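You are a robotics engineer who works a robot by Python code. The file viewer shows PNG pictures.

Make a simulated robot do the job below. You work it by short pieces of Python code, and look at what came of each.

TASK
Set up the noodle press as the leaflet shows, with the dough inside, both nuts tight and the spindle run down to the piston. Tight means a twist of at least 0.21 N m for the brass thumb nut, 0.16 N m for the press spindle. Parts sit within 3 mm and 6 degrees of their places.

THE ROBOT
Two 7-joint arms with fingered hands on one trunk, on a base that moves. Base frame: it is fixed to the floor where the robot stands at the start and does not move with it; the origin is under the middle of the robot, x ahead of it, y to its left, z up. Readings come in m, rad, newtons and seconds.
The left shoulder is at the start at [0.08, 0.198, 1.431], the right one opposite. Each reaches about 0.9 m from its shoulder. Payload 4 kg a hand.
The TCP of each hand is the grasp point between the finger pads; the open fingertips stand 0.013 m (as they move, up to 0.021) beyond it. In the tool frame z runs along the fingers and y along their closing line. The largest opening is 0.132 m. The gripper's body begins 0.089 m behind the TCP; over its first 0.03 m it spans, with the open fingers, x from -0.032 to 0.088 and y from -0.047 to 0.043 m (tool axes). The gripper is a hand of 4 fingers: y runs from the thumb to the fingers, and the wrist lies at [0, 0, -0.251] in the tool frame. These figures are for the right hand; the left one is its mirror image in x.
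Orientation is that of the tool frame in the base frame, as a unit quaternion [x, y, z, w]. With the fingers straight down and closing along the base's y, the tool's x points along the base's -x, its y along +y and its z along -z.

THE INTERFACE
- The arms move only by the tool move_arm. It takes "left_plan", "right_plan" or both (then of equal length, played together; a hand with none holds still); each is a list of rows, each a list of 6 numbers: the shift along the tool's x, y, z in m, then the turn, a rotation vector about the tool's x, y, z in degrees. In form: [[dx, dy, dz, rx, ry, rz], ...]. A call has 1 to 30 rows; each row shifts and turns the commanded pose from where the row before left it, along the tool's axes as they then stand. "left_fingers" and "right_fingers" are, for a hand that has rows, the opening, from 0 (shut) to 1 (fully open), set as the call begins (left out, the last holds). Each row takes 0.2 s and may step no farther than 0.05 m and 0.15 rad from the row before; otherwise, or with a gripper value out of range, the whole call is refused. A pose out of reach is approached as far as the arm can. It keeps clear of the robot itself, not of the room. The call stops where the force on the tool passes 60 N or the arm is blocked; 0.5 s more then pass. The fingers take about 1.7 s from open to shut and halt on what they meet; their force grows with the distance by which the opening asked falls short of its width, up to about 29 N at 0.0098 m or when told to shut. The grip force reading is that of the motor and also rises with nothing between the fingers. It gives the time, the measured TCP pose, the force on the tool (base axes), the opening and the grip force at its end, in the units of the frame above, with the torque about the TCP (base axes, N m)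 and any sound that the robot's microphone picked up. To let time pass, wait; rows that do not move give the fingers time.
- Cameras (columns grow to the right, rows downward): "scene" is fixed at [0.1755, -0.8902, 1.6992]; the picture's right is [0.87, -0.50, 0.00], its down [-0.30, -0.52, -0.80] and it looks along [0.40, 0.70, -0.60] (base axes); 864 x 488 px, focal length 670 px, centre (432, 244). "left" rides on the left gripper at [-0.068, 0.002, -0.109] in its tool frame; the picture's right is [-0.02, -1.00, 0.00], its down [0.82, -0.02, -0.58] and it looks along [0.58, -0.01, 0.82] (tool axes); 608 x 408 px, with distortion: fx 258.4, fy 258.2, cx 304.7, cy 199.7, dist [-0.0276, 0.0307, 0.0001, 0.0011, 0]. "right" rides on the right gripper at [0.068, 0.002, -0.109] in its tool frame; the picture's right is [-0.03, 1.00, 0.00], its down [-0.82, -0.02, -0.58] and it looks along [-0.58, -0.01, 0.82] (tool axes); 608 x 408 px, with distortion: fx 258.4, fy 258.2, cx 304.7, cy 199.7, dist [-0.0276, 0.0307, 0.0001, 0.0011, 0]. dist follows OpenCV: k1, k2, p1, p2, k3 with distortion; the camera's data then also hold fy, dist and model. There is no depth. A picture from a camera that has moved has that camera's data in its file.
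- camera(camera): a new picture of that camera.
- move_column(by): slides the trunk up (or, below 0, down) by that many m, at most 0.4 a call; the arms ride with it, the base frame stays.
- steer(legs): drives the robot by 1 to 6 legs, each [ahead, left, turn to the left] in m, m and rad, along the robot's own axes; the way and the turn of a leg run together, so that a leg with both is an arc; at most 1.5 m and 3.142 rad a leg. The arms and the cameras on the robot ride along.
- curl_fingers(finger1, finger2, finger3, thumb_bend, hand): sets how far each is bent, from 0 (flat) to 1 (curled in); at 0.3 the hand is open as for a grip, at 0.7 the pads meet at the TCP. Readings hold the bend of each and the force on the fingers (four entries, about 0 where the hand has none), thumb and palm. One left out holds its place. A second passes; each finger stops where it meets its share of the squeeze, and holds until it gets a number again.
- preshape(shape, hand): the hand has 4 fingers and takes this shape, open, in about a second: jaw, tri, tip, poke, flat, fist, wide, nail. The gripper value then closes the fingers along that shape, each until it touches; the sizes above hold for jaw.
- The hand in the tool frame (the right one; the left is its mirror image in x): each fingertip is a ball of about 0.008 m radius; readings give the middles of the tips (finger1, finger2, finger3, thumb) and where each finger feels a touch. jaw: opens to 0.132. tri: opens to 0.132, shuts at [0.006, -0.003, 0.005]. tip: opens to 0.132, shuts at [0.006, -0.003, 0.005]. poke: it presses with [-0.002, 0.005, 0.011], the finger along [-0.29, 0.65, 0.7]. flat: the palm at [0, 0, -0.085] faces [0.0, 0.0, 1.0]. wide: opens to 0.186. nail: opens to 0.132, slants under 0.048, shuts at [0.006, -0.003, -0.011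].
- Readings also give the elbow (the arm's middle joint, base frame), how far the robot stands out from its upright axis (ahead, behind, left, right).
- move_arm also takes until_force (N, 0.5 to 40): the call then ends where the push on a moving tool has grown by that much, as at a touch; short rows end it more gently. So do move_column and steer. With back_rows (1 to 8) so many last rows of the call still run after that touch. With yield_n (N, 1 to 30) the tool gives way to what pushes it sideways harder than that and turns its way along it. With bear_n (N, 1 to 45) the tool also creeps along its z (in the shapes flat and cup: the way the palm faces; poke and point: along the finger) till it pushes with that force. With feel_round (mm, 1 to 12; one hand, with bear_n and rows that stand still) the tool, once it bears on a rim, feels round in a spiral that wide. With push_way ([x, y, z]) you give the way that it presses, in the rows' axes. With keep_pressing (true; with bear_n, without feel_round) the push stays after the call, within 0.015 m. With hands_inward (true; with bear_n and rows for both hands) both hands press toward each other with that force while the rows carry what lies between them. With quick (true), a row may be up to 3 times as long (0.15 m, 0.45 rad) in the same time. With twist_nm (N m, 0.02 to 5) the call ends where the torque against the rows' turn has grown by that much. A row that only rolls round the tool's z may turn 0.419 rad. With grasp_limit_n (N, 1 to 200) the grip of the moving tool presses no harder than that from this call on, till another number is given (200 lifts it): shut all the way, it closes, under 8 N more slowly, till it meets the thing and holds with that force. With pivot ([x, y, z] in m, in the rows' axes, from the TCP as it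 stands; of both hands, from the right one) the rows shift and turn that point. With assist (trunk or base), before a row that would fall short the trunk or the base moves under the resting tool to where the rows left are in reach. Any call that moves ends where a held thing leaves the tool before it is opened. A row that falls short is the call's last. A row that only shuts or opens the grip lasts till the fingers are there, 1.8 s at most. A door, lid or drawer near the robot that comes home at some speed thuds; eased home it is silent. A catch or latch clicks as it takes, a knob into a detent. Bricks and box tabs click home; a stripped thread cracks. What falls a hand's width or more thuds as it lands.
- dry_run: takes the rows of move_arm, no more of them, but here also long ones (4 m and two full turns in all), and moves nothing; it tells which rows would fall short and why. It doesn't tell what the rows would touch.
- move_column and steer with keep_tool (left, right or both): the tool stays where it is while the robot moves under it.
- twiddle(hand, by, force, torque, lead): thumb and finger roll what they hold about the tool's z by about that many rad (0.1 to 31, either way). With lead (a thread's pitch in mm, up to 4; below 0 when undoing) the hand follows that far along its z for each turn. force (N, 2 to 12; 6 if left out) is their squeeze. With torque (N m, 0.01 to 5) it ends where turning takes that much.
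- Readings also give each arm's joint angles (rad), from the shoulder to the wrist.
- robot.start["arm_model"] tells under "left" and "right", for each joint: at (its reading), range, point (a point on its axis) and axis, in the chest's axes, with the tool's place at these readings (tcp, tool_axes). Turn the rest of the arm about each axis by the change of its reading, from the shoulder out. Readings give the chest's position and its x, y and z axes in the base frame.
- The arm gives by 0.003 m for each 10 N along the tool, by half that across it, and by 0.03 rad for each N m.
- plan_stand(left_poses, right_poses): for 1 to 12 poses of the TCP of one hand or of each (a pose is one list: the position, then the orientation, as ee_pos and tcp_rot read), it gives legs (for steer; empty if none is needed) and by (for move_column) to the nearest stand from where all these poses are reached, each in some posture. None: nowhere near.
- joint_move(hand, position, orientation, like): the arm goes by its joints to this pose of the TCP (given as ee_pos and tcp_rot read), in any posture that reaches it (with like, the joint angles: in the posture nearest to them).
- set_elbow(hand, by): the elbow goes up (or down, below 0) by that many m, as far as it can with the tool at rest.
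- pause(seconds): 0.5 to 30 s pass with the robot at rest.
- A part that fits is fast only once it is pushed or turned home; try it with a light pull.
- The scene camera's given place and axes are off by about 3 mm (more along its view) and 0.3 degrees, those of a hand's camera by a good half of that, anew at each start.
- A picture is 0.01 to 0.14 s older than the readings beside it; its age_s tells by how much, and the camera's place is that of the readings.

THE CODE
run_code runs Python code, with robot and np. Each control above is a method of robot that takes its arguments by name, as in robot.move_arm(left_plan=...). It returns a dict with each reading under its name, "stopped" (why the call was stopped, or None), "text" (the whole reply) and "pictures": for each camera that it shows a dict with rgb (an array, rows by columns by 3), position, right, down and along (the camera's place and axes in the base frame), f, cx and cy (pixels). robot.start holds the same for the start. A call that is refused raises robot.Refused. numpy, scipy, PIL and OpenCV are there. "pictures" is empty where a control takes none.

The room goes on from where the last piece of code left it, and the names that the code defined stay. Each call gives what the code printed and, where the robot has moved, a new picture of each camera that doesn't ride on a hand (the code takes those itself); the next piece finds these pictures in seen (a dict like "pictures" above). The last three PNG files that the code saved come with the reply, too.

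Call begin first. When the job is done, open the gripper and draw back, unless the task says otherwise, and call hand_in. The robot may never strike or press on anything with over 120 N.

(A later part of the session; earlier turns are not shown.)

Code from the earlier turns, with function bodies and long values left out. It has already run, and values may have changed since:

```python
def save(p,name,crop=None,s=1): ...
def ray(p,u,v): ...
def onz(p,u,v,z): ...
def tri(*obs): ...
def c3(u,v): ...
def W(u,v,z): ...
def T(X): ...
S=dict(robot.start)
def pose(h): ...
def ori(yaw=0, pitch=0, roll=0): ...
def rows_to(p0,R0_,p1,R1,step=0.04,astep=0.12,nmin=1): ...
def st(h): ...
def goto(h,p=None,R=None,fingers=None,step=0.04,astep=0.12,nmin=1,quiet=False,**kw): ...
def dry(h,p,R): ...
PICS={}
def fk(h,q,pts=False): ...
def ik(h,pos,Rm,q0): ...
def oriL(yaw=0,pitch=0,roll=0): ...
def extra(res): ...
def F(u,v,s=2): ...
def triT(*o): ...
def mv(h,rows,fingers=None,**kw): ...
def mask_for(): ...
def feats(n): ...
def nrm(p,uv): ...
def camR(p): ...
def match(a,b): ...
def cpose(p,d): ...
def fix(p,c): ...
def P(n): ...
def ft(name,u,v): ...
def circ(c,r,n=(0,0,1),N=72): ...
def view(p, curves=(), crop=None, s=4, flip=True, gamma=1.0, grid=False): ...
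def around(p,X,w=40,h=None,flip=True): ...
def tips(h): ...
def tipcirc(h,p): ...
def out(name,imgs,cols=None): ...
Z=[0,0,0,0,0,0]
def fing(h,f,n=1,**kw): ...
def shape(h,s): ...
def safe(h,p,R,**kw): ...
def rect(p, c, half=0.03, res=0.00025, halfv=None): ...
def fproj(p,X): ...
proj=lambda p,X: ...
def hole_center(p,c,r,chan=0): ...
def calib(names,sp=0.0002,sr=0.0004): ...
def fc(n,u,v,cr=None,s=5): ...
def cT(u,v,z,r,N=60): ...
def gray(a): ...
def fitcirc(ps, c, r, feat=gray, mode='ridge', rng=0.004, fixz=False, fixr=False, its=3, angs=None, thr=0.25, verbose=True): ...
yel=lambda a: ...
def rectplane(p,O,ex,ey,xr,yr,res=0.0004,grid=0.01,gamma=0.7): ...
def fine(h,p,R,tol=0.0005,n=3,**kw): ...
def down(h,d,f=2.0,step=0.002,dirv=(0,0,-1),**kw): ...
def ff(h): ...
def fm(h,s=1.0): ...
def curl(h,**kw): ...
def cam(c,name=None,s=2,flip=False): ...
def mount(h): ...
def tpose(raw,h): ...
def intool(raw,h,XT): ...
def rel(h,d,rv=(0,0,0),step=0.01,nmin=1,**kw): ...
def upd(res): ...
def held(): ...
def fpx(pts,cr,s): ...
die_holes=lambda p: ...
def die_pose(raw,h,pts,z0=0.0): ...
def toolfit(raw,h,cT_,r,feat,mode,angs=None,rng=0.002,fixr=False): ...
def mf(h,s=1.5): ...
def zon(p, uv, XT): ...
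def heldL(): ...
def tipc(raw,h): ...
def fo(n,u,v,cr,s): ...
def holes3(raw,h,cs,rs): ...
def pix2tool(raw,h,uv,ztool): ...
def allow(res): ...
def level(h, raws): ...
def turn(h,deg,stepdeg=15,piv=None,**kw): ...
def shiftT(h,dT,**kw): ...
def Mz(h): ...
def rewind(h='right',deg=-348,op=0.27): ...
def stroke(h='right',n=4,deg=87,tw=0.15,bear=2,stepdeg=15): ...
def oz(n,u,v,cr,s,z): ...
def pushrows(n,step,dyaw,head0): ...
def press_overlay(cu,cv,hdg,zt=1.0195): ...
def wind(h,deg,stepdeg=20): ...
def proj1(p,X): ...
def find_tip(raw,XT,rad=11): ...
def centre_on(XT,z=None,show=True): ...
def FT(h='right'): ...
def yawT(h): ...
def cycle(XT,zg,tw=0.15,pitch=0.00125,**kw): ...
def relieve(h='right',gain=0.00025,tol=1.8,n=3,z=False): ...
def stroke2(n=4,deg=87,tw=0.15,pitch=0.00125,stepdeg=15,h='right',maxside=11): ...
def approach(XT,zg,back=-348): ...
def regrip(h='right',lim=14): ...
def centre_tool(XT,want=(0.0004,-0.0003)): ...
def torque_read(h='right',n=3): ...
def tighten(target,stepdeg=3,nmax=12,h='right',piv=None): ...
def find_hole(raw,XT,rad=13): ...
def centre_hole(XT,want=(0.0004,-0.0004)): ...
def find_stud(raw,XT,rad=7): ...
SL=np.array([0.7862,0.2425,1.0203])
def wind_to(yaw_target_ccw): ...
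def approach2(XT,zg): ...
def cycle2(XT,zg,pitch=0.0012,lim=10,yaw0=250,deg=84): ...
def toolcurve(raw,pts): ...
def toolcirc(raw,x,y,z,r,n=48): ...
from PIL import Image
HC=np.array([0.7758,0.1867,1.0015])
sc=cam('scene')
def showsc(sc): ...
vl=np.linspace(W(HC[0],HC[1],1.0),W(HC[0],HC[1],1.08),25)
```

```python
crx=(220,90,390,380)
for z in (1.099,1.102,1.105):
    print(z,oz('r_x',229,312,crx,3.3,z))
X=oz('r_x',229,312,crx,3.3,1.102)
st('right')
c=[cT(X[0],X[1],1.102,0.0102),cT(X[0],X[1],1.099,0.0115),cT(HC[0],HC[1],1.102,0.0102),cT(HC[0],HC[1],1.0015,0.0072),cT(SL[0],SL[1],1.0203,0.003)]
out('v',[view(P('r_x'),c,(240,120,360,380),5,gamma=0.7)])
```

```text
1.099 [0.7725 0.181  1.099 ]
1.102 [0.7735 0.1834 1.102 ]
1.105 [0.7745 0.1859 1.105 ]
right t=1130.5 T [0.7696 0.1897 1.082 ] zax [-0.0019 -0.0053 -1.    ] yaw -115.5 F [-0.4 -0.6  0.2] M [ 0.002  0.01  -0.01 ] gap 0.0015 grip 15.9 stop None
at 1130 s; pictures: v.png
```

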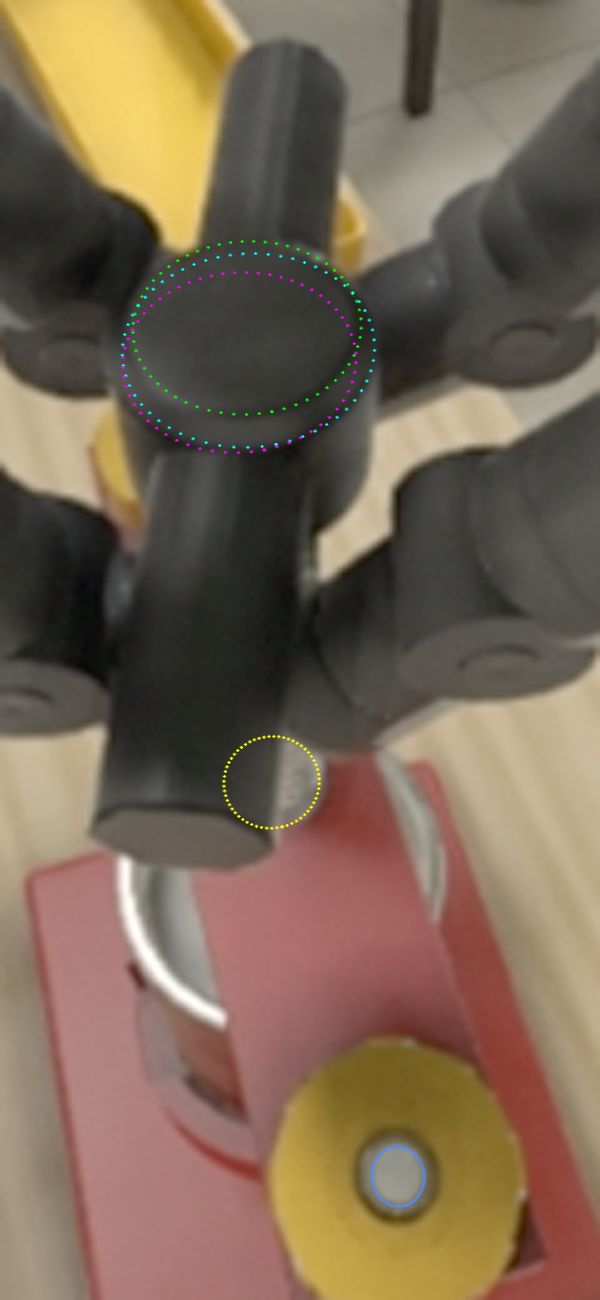

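```python
shiftT('right',(0.0025,-0.0022,-0.001))
f=mf('right',0.8)
shiftT('right',(0.0015,-0.001,-0.002))
f=mf('right',1.0); st('right'); ff('right')
PICS['l_x']=cam('left'); PICS['r_x']=cam('right')
showsc(cam('scene'))
out('v',[view(P('l_x'),[vl],(295,60,350,180),8),view(P('r_x'),[],(220,90,390,380),3.3,gamma=0.7)],2)
```

```text
mean F(T) [ 0.19 -0.27  0.35] M [-0.002 -0.01   0.03 ]
mean F(T) [-0.12 -0.26  0.1 ] M [ 0.003 -0.032 -0.02 ]
right t=1133.4 T [0.7737 0.1875 1.0799] zax [-0.0019 -0.0053 -1.    ] yaw -115.5 F [-0.7  1.2  0.1] M [ 0.003 -0.032 -0.02 ] gap 0.0015 grip 15.9 stop None
right tips [[0.019, 0.0061, 0.0029], [-0.0176, 0.0039, 0.0021], [-0.0175, -0.0029, 0.0024], [0.018, -0.0035, 0.0032]] ff [0.0, 0.0, 0.1, 0.0, 0.0, 0.0] bend [0.71, 0.72, 0.73, 0.72]
at 1133 s; pictures: scene, sc.png, v.png
```

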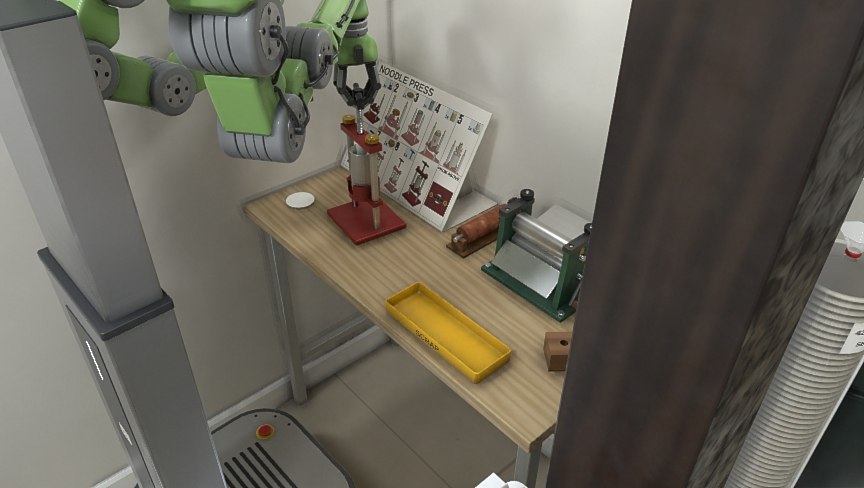

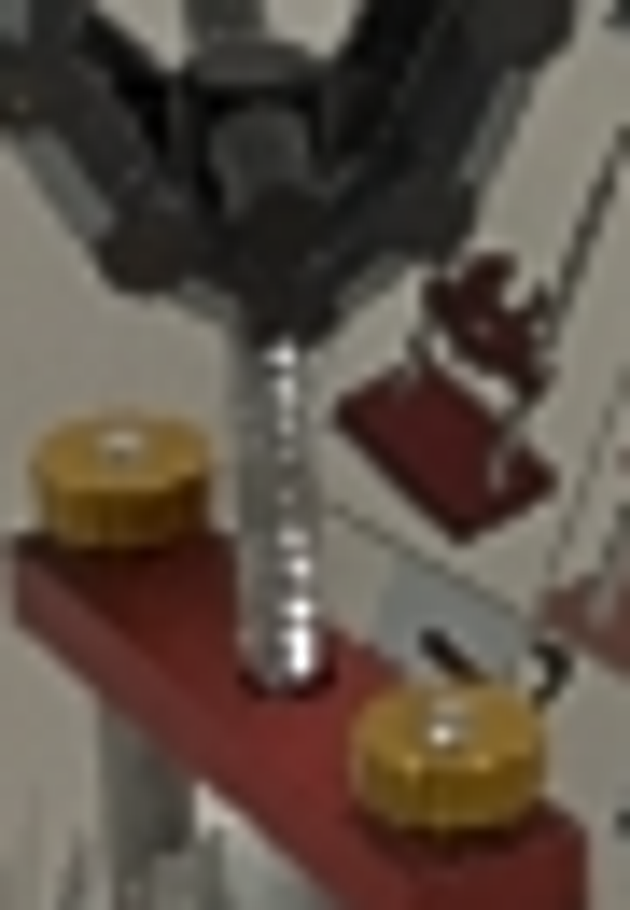

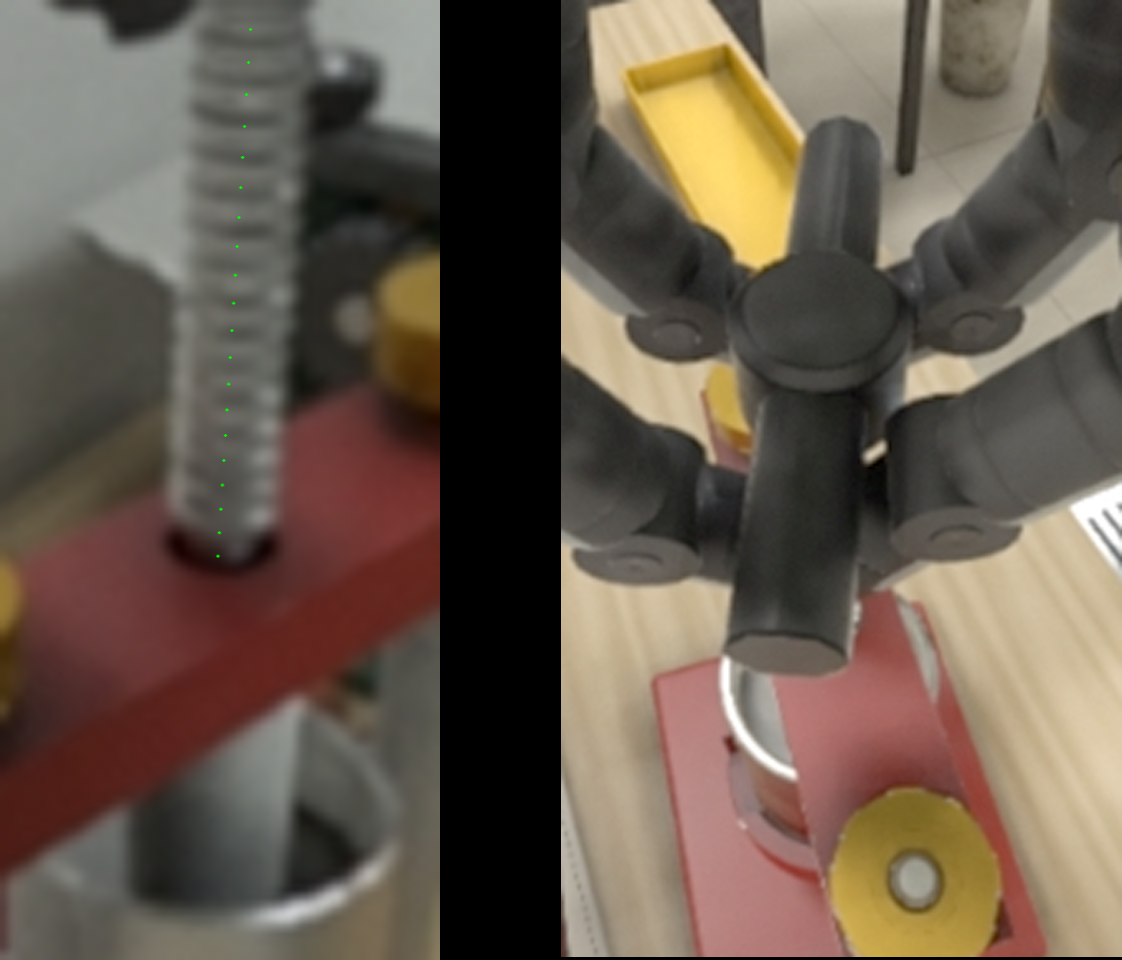

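```python
def barpose(raw,far,near,hubpx,cr,s,zb):
    ztb=T(np.array(tpose(raw,'right')[0]))[2]-zb
    a=np.ravel(pix2tool(raw,'right',np.ravel(fpx([far],cr,s)),ztb)); b=np.ravel(pix2tool(raw,'right',np.ravel(fpx([near],cr,s)),ztb))
    hq=np.ravel(pix2tool(raw,'right',np.ravel(fpx([hubpx],cr,s)),ztb-0.009))
    ang=np.degrees(np.arctan2(b[1]-a[1],b[0]-a[0]))
    print('far',np.round(a*1000,1),'near',np.round(b*1000,1),'len',round(np.linalg.norm(b-a)*1000,1),'ang',round(ang,1),'hub',np.round(hq*1000,1))
    return ang,hq
for zb in (1.093,1.095,1.097):
    barpose(PICS['r_x'],(841-561,143),(789-561,652),(823-561,305),crx,3.3,zb)
```

```text
far [-49.3  -3.3 -12.8] near [ 39.5   5.4 -12.8] len 89.2 ang 5.6 hub [ -4.4   0.6 -21.8]
far [-46.8  -3.2 -14.8] near [ 40.1   5.3 -14.8] len 87.3 ang 5.6 hub [ -2.6   0.6 -23.8]
far [-44.2  -3.1 -16.8] near [ 40.8   5.2 -16.8] len 85.4 ang 5.6 hub [ -0.9   0.6 -25.8]
at 1133 s; pictures: none, as the robot has not moved
```

```python
mv('right',[Z]*2,0.2,grasp_limit_n=12)
mv('right',[[0,0.0007,0,0,0,5.6],Z],None); mf('right',0.5)
mv('right',[[0,0,-0.003,0,0,0]]*9,None,until_force=1.5)
st('right'); ff('right')
raw=cam('right'); PICS['r_x']=raw; PICS['l_x']=cam('left')
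zt=T(np.array(tpose(raw,'right')[0]))[2]-1.1065
c=[toolcirc(raw,0,0,zt,0.0105),toolcurve(raw,[(x,0,zt+0.009) for x in np.linspace(-0.042,0.042,40)])]
out('v',[view(P('l_x'),[vl],(295,60,350,180),8),view(P('r_x'),c,(240,140,370,330),5,gamma=0.7)],2)
```

```text
mean F(T) [-0.15 -0.1  -0.21] M [ 0.022  0.005 -0.02 ]
right t=1138.0 T [0.775  0.1863 1.1069] zax [-0.0032 -0.0079 -1.    ] yaw -120.9 F [0.4 0.8 0.4] M [-0.014 -0.017 -0.04 ] gap 0.0265 grip 0.0 stop None
right tips [[0.0184, 0.021, 0.0052], [-0.0183, 0.021, 0.0051], [-0.0183, -0.0205, 0.0051], [0.0182, -0.021, 0.0049]] ff [0.0, 0.1, 0.1, 0.0, 0.0, 0.0] bend [0.62, 0.62, 0.62, 0.62]
at 1138 s; pictures: scene, v.png
```

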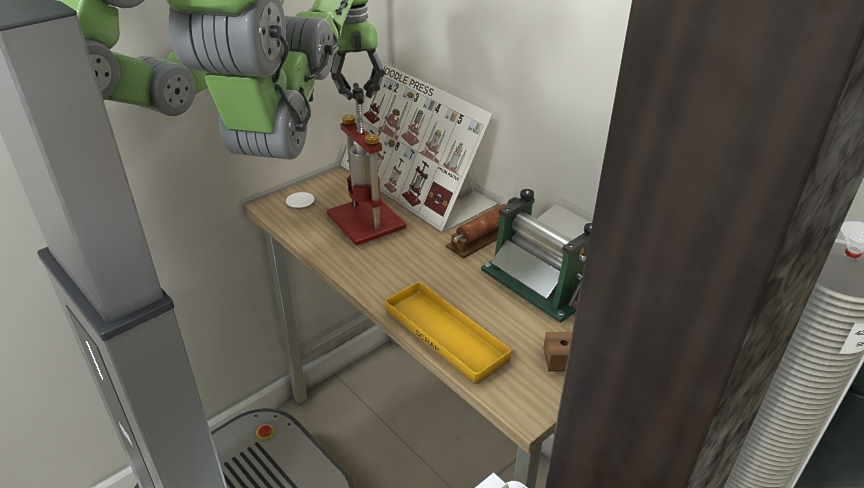

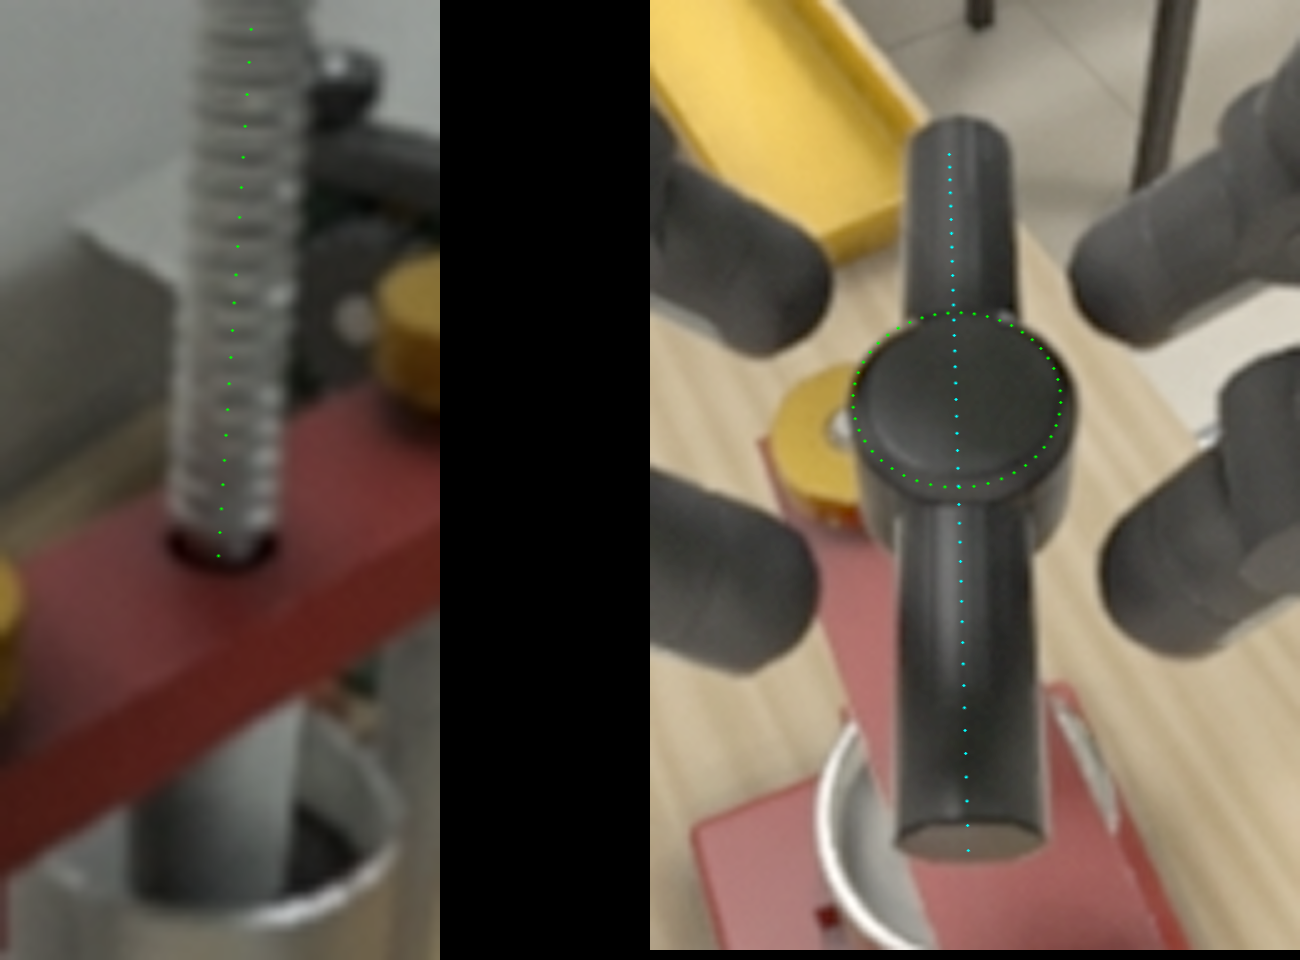

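```python
mv('right',[[-0.0005,-0.0006,0.001,0,0,0],Z],None)
mv('right',[Z]*4,0.03,grasp_limit_n=12)
st('right'); ff('right'); print(S.get('right_touch')); mf('right',0.6)
r=mv('right',[Z]*3,None,bear_n=3); st('right'); ff('right')
r=mv('right',[[0,0,0,0,0,10]]*8,None,bear_n=3,twist_nm=0.12); st('right'); ff('right'); mf('right',0.6)
PICS['r_x']=cam('right'); PICS['l_x']=cam('left')
out('v',[view(P('l_x'),[vl],(295,60,350,180),8),view(P('r_x'),[],(240,140,370,330),5,gamma=0.7)],2)
```

```text
right t=1140.4 T [0.7742 0.1862 1.1064] zax [-0.0032 -0.0078 -1.    ] yaw -121.1 F [ 0.9 -0.7  0.6] M [ 0.01  -0.002  0.01 ] gap 0.0109 grip 11.8 stop None
right tips [[0.0175, 0.0122, 0.0045], [-0.0179, 0.012, 0.0053], [-0.0183, -0.0121, 0.0048], [0.0177, -0.0119, 0.0048]] ff [9.5, 9.3, 9.3, 0.0, 8.7, 0.0] bend [0.68, 0.68, 0.68, 0.67]
[[0.0178, 0.0066, 0.0059], [-0.0178, 0.0073, 0.0055], [-0.0179, -0.0068, 0.006], [0.0184, -0.006, 0.0062]]
mean F(T) [ 0.64 -0.55 -0.27] M [ 0.002  0.01  -0.01 ]
right t=1141.8 T [0.7742 0.1862 1.1061] zax [-0.0014 -0.0071 -1.    ] yaw -121.1 F [0.4 0.3 3. ] M [ 0.025 -0.026 -0.05 ] gap 0.011 grip 12.3 stop None
right tips [[0.0175, 0.0122, 0.0045], [-0.0179, 0.012, 0.0053], [-0.0183, -0.0121, 0.0048], [0.0177, -0.0119, 0.0048]] ff [10.0, 9.8, 10.0, 0.0, 9.5, 0.1] bend [0.68, 0.68, 0.68, 0.67]
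right t=1143.9 T [0.7755 0.1861 1.1038] zax [-0.0088 -0.0014 -1.    ] yaw 158.9 F [0.1 0.8 2.4] M [ 0.007 -0.012 -0.01 ] gap 0.011 grip 12.4 stop None
right tips [[0.0175, 0.0122, 0.0045], [-0.0179, 0.012, 0.0053], [-0.0183, -0.0121, 0.0048], [0.0177, -0.0119, 0.0048]] ff [8.9, 10.0, 10.0, 0.0, 10.3, 0.0] bend [0.68, 0.68, 0.68, 0.67]
mean F(T) [0.67 0.98 1.88] M [0.021 0.046 0.   ]
at 1144 s; pictures: scene, v.png
```

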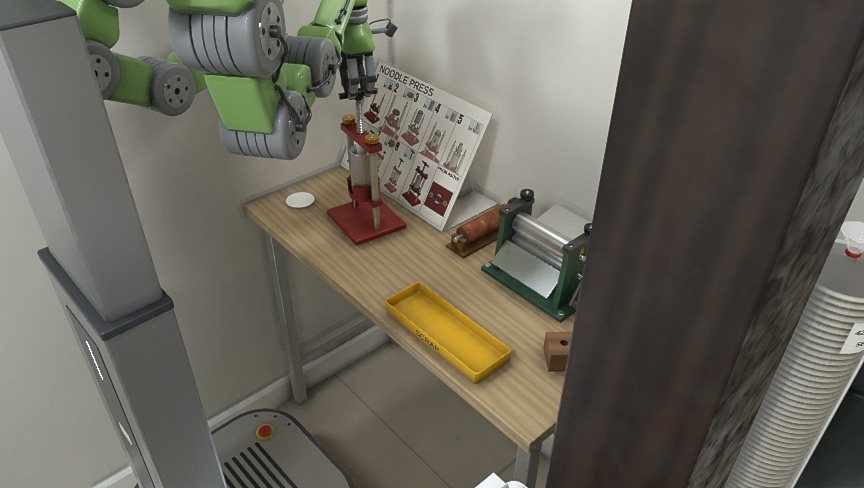

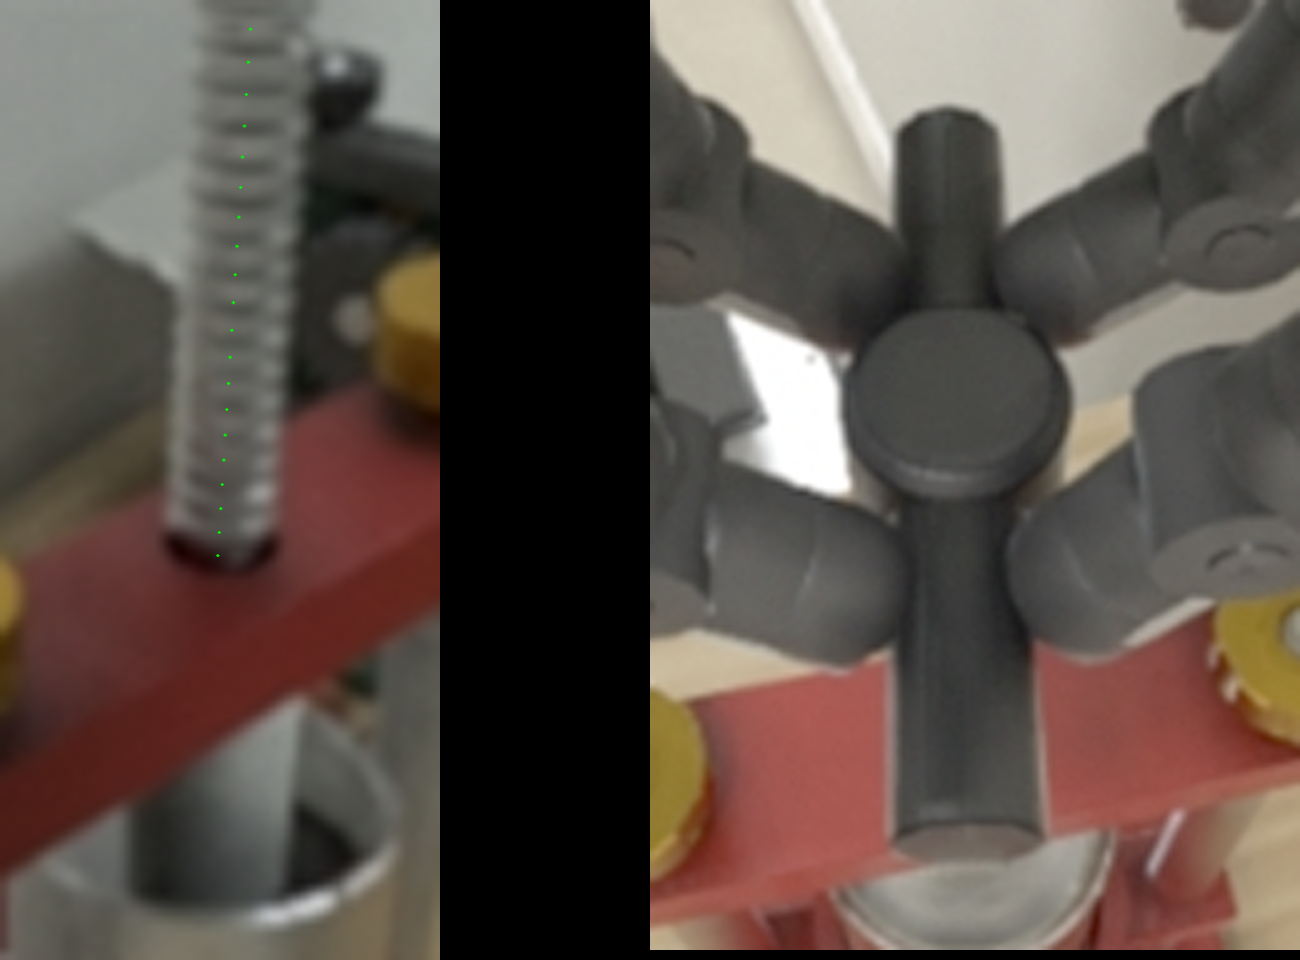

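```python
def sp_turn(n,deg=80,tw=0.10,bear=3,stepdeg=10):
    for k in range(n):
        m=int(np.ceil(deg/stepdeg))
        r=mv('right',[[0,0,0,0,0,deg/m]]*m,None,bear_n=bear,twist_nm=tw); st('right')
        f=FT()
        if r['stopped']: return 'stop'
        if np.hypot(f[0],f[1])>7: return 'force'
        if min(np.array(S['right_finger forces'])[[0,1,2,4]])<1: return 'grip'
        if np.hypot(f[0],f[1])>2.5: relieve(n=1)
    return 'ok'
print(sp_turn(2)); ff('right'); mf('right',0.6)
PICS['r_x']=cam('right'); PICS['l_x']=cam('left')
out('v',[view(P('l_x'),[vl],(295,60,350,180),8),view(P('r_x'),[],(240,140,370,330),5,gamma=0.7)],2)
```

```text
right t=1146.5 T [0.7757 0.1877 1.1039] zax [-0.0028  0.0006 -1.    ] yaw 78.9 F [0.  1.3 3.2] M [ 0.029 -0.007  0.01 ] gap 0.011 grip 11.7 stop None
right t=1148.5 T [0.7748 0.1861 1.1037] zax [-0.0008 -0.006  -1.    ] yaw -1.0 F [2.2 1.5 1.7] M [0.012 0.049 0.02 ] gap 0.011 grip 12.0 stop None
  relieved [1.  0.7 2.3] after 0
ok
right tips [[0.0175, 0.0122, 0.0045], [-0.0179, 0.012, 0.0053], [-0.0183, -0.0121, 0.0048], [0.0177, -0.0119, 0.0048]] ff [9.1, 10.8, 9.5, 0.0, 9.5, 0.1] bend [0.68, 0.68, 0.68, 0.67]
mean F(T) [1.37 0.35 2.52] M [ 0.051 -0.002  0.02 ]
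at 1150 s; pictures: scene, v.png
```

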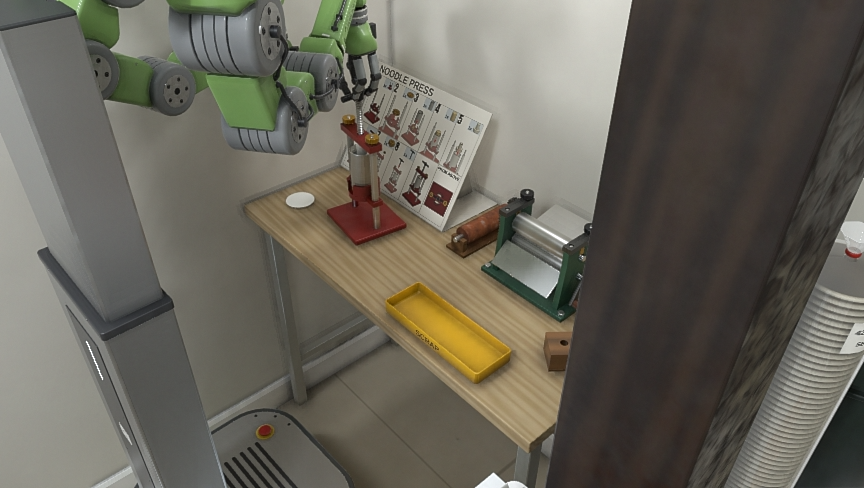

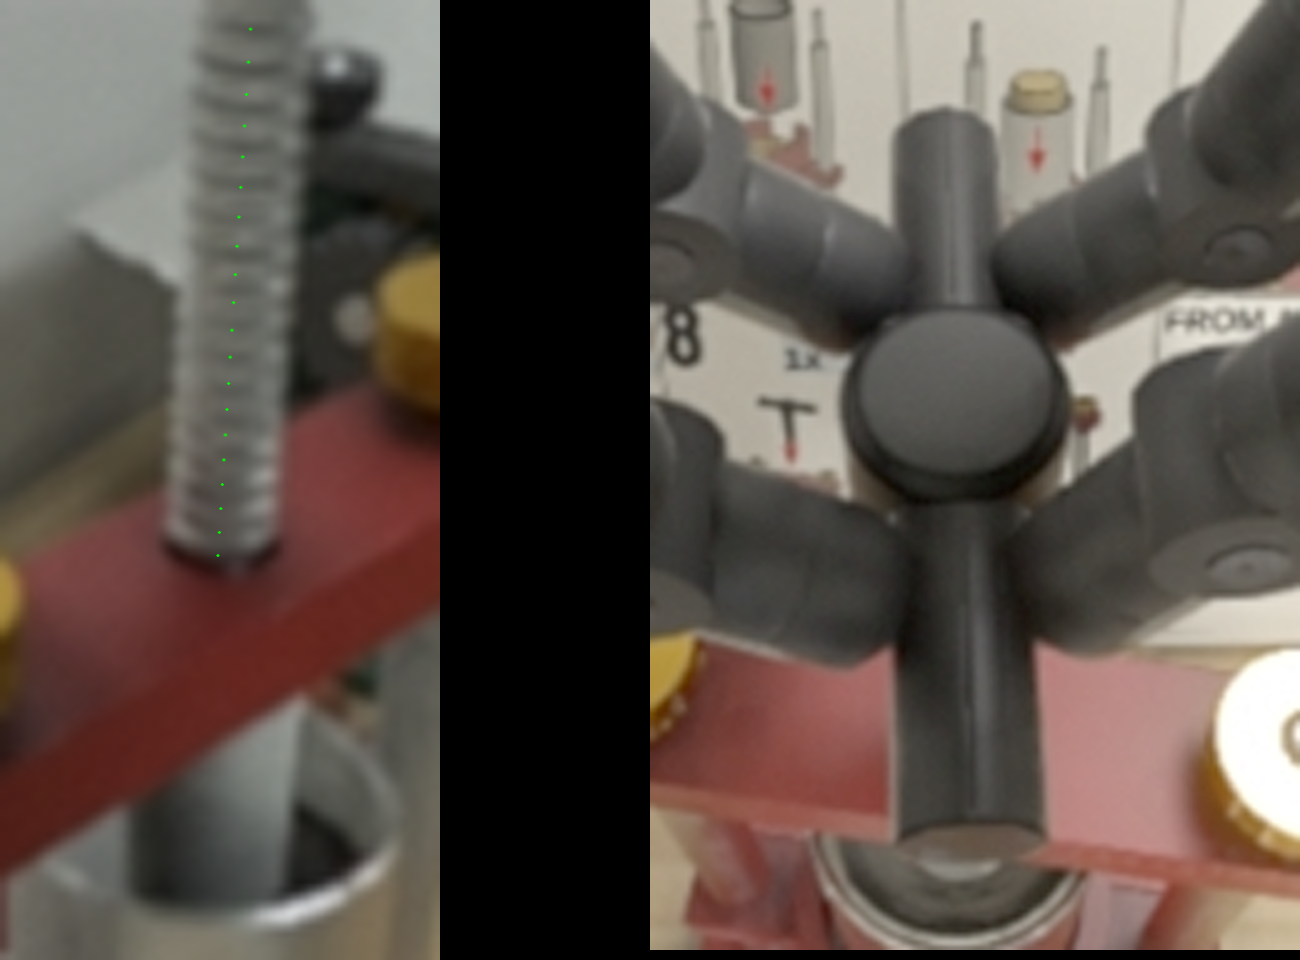

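```python
SPZ={'z':1.1035}   # TCP height at which the tips sit right on the bar
SXY=np.array([0.7752,0.1866])
def sp_rewind(back=180):
    mv('right',[Z]*2,0.28)
    if max(S['right_finger forces'])>1: return 'stuck'
    mv('right',[[0,0,-0.005,0,0,0]]*4+[Z],None)
    ps=[T(np.array(S['right_ee_pos']))]
    if ps[0][2]<SPZ['z']+0.016: mv('right',[[0,0,-0.003,0,0,0],Z],None)
    r=mv('right',[[0,0,0,0,0,-back/10]]*10+[Z],None,twist_nm=0.12)
    if r['stopped']: st('right'); return 'wind'
    p1=T(np.array(S['right_ee_pos']))
    mv('right',[[0,0,0.002,0,0,0],Z],None); p2=T(np.array(S['right_ee_pos']))
    pm=(p1+p2)/2; zc=pm[2]-0.001
    e=SXY-pm[:2]
    shiftT('right',(0.6*e[0],0.6*e[1],0))
    down('right',zc-SPZ['z'],2.5,0.002)
    if S['stopped']: return 'down'
    PICS['r_t']=cam('right')
    mv('right',[Z]*4,0.03,grasp_limit_n=12)
    ff('right'); print(S.get('right_touch'))
    if min(np.array(S['right_finger forces'])[[0,1,2,4]])<2: return 'grip'
    relieve(n=2,tol=1.8)
    return 'ok'
def sp_cycle():
    res=sp_rewind()
    if res!='ok': return res
    y0=yawT('right')
    res=sp_turn(2,90,tw=0.08,bear=2.5,stepdeg=11.25)
    turned=(y0-yawT('right'))%360
    SPZ['z']-=0.004*turned/360
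    print('turned',round(turned),'z',round(SPZ['z'],4))
    return res
res=sp_cycle(); print(res)
PICS['r_x']=cam('right'); PICS['l_x']=cam('left')
out('v',[view(P('l_x'),[vl],(295,60,350,180),8),view(P('r_t'),[],(240,140,370,330),5,gamma=0.7),view(P('r_x'),[],(240,140,370,330),5,gamma=0.7)],3)
```

```text
right t=1158.4 T [0.7757 0.1865 1.1037] zax [-0.0045 -0.0035 -1.    ] yaw 179.0 F [ 0.3 -0.4  1.3] M [-0.015  0.024  0.02 ] gap 0.0385 grip 0.1 stop None
right tips [[0.0179, 0.0109, 0.0054], [-0.0183, 0.0105, 0.0048], [-0.0181, -0.0128, 0.0047], [0.0177, -0.0137, 0.0054]] ff [10.0, 10.5, 9.3, 0.1, 10.3, 0.1] bend [0.69, 0.68, 0.67, 0.66]
[[0.0179, 0.0056, 0.0059], [-0.0176, 0.0058, 0.0064], [-0.0177, -0.0077, 0.0061], [0.0183, -0.0081, 0.0058]]
  relieved [ 0.1 -0.6  0.2] after 0
right t=1163.0 T [0.7738 0.1865 1.1012] zax [-0.0019 -0.004  -1.    ] yaw 89.0 F [-1.4  1.5  2.6] M [0.004 0.061 0.07 ] gap 0.0115 grip 12.1 stop None
right t=1165.1 T [0.7753 0.1862 1.1016] zax [ 0.0002  0.002  -1.    ] yaw -0.8 F [1.7 3.7 2.8] M [ 0.037 -0.019  0.02 ] gap 0.0114 grip 11.5 stop None
  relieved [2.  3.7 1.3] after 0
turned 180 z 1.1015
ok
at 1166 s; pictures: scene, v.png
```

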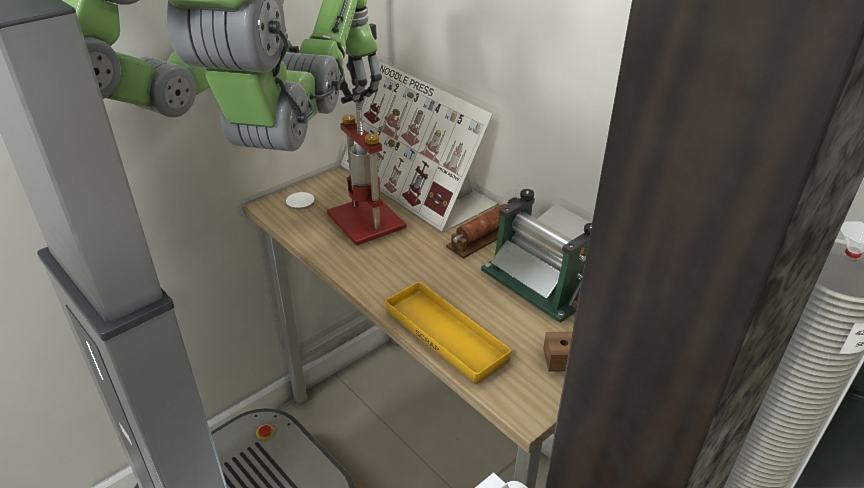

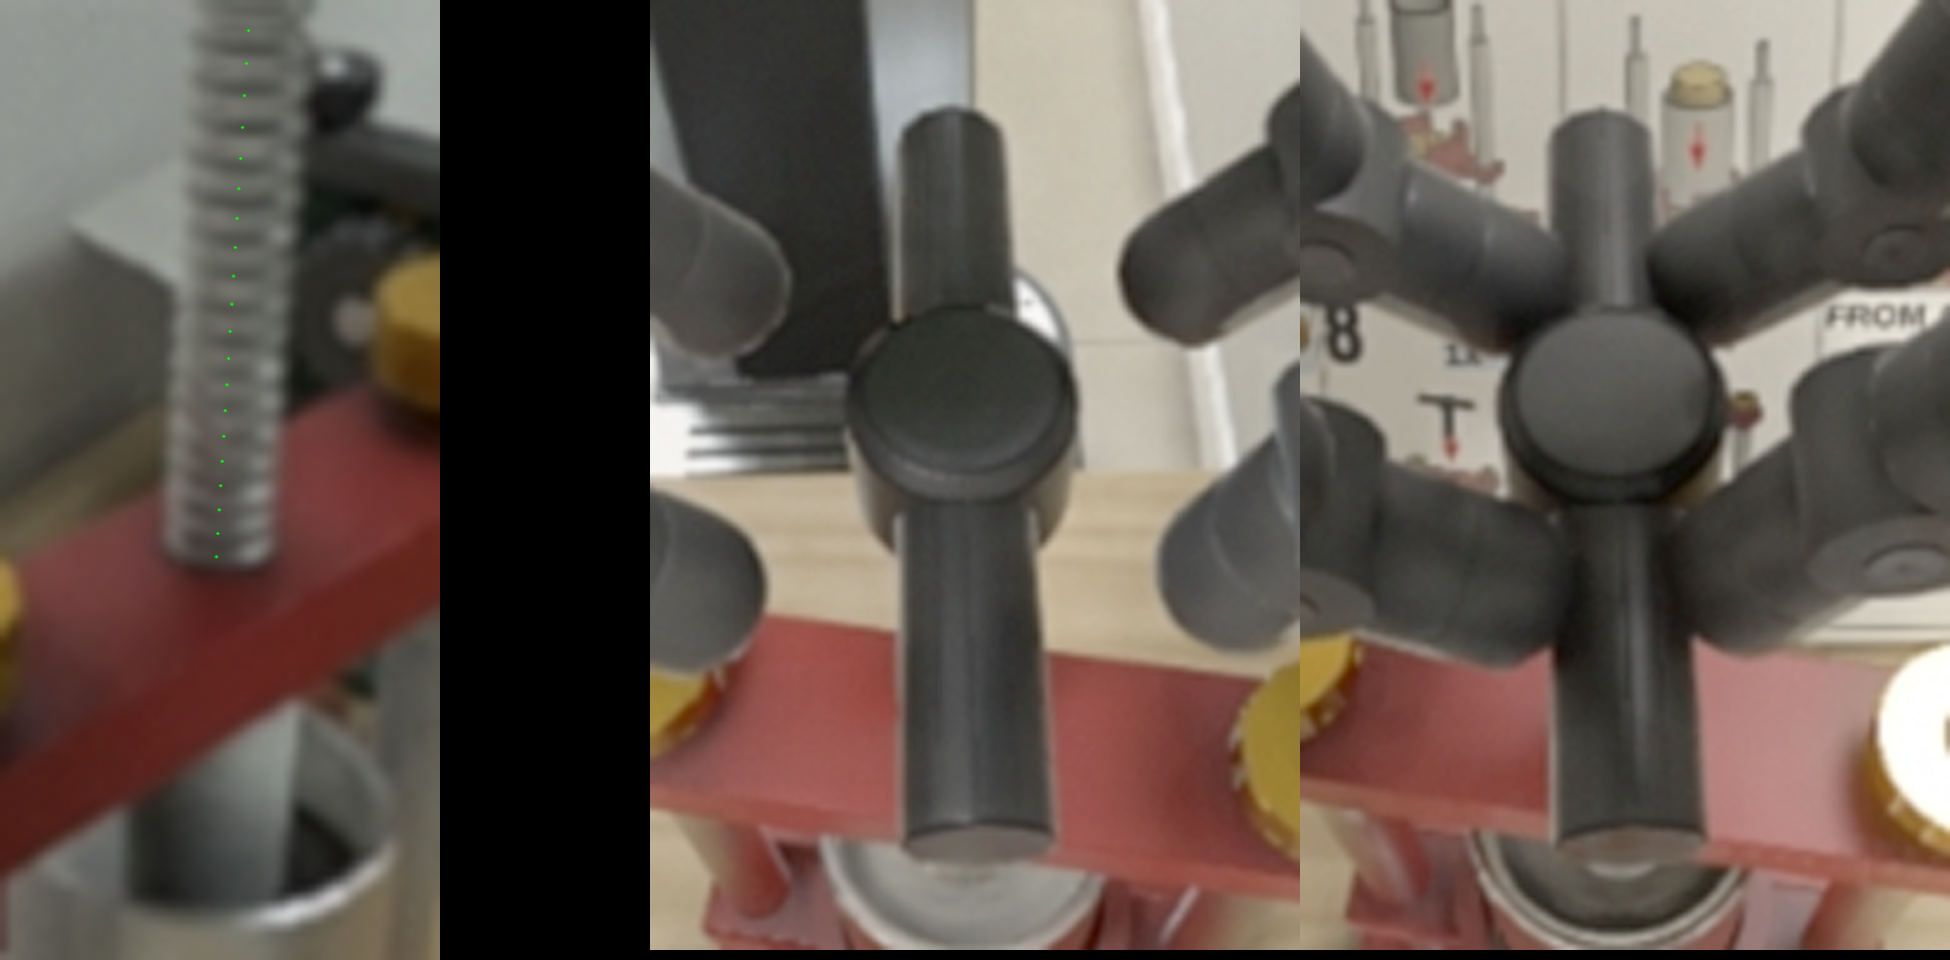

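```python
for i in range(3):
    res=sp_cycle(); print('==',i,res)
    if res!='ok': break
PICS['r_x']=cam('right'); PICS['l_x']=cam('left')
out('v',[view(P('l_x'),[vl],(295,60,350,180),8),view(P('r_t'),[],(240,140,370,330),5,gamma=0.7),view(P('r_x'),[],(240,140,370,330),5,gamma=0.7)],3)
```

```text
right t=1174.5 T [0.7758 0.1863 1.1003] zax [-0.0045 -0.0035 -1.    ] yaw 179.4 F [ 0.1 -0.2 -0.7] M [0.046 0.02  0.03 ] gap 0.0375 grip 0.2 stop None
right tips [[0.0178, 0.011, 0.0059], [-0.0184, 0.0115, 0.0051], [-0.0181, -0.012, 0.0052], [0.0183, -0.0131, 0.0049]] ff [10.6, 10.8, 9.1, 0.0, 10.5, 0.1] bend [0.68, 0.68, 0.68, 0.66]
[[0.0181, 0.0065, 0.0059], [-0.0182, 0.006, 0.0073], [-0.0177, -0.0069, 0.0057], [0.0192, -0.0078, 0.0066]]
  relieved [ 0.2 -1.4  0.4] after 0
right t=1179.3 T [0.7733 0.1863 1.1001] zax [-0.0088 -0.0017 -1.    ] yaw 89.0 F [-1.8 -1.4  1.6] M [-0.017  0.056  0.02 ] gap 0.0101 grip 11.8 stop None
right t=1181.3 T [0.7746 0.1866 1.0998] zax [-0.0062 -0.0012 -1.    ] yaw -1.0 F [0.2 2.6 1.9] M [-0.01   0.002  0.01 ] gap 0.0101 grip 12.1 stop None
  relieved [0.4 1.7 2.6] after 0
turned 180 z 1.0995
== 0 ok
right t=1190.4 T [0.7762 0.1864 1.1009] zax [-0.0022 -0.0017 -1.    ] yaw 179.2 F [ 0.3 -0.6 -0.4] M [ 0.019 -0.005 -0.01 ] gap 0.0382 grip 0.0 stop None
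right tips [[0.0177, 0.0109, 0.0051], [-0.0181, 0.0108, 0.0043], [-0.0175, -0.012, 0.005], [0.0191, -0.0117, 0.0048]] ff [10.8, 8.8, 9.7, 0.0, 10.3, 0.0] bend [0.68, 0.68, 0.68, 0.67]
[[0.0179, 0.0056, 0.0072], [-0.0183, 0.0057, 0.0066], [-0.0184, -0.0073, 0.0066], [0.0189, -0.0061, 0.0062]]
  relieved [ 0.2  0.5 -0.3] after 0
right t=1195.2 T [0.7738 0.1856 1.0993] zax [ 0.  0. -1.] yaw 89.2 F [0.9 1.3 2.3] M [ 0.037 -0.019  0.04 ] gap 0.0107 grip 11.7 stop None
right t=1197.2 T [0.7743 0.1864 1.098 ] zax [-0.0042 -0.0015 -1.    ] yaw -0.9 F [-0.2  1.1  2.5] M [-0.009 -0.039  0.03 ] gap 0.0108 grip 12.2 stop None
turned 180 z 1.0975
== 1 ok
right t=1206.1 T [0.7743 0.1868 1.0968] zax [-0.0042 -0.0015 -1.    ] yaw 179.1 F [0.3 0.4 0. ] M [ 0.01  -0.002  0.   ] gap 0.0378 grip 0.0 stop None
right tips [[0.0184, 0.0107, 0.0051], [-0.0179, 0.0125, 0.0046], [-0.0182, -0.0112, 0.0031], [0.0186, -0.0131, 0.005]] ff [10.0, 9.1, 8.9, 0.0, 10.1, 0.0] bend [0.68, 0.68, 0.68, 0.67]
[[0.0179, 0.0063, 0.0062], [-0.0185, 0.0068, 0.0056], [-0.0174, -0.0056, 0.0056], [0.019, -0.0069, 0.0066]]
  relieved [ 0.  -0.4 -0.1] after 0
right t=1210.8 T [0.7753 0.1872 1.0971] zax [ 0.0012 -0.0016 -1.    ] yaw 89.0 F [0.6 1.  2.5] M [-0.027  0.017  0.02 ] gap 0.0105 grip 12.3 stop None
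right t=1213.3 T [0.7756 0.188  1.0959] zax [-0.0008 -0.006  -1.    ] yaw -1.2 F [ 2.8 -0.4  0.4] M [-0.009 -0.039 -0.02 ] gap 0.0114 grip 11.9 stop None
  relieved [ 2.7 -0.2  1.8] after 0
turned 180 z 1.0955
== 2 ok
at 1214 s; pictures: scene, v.png
```

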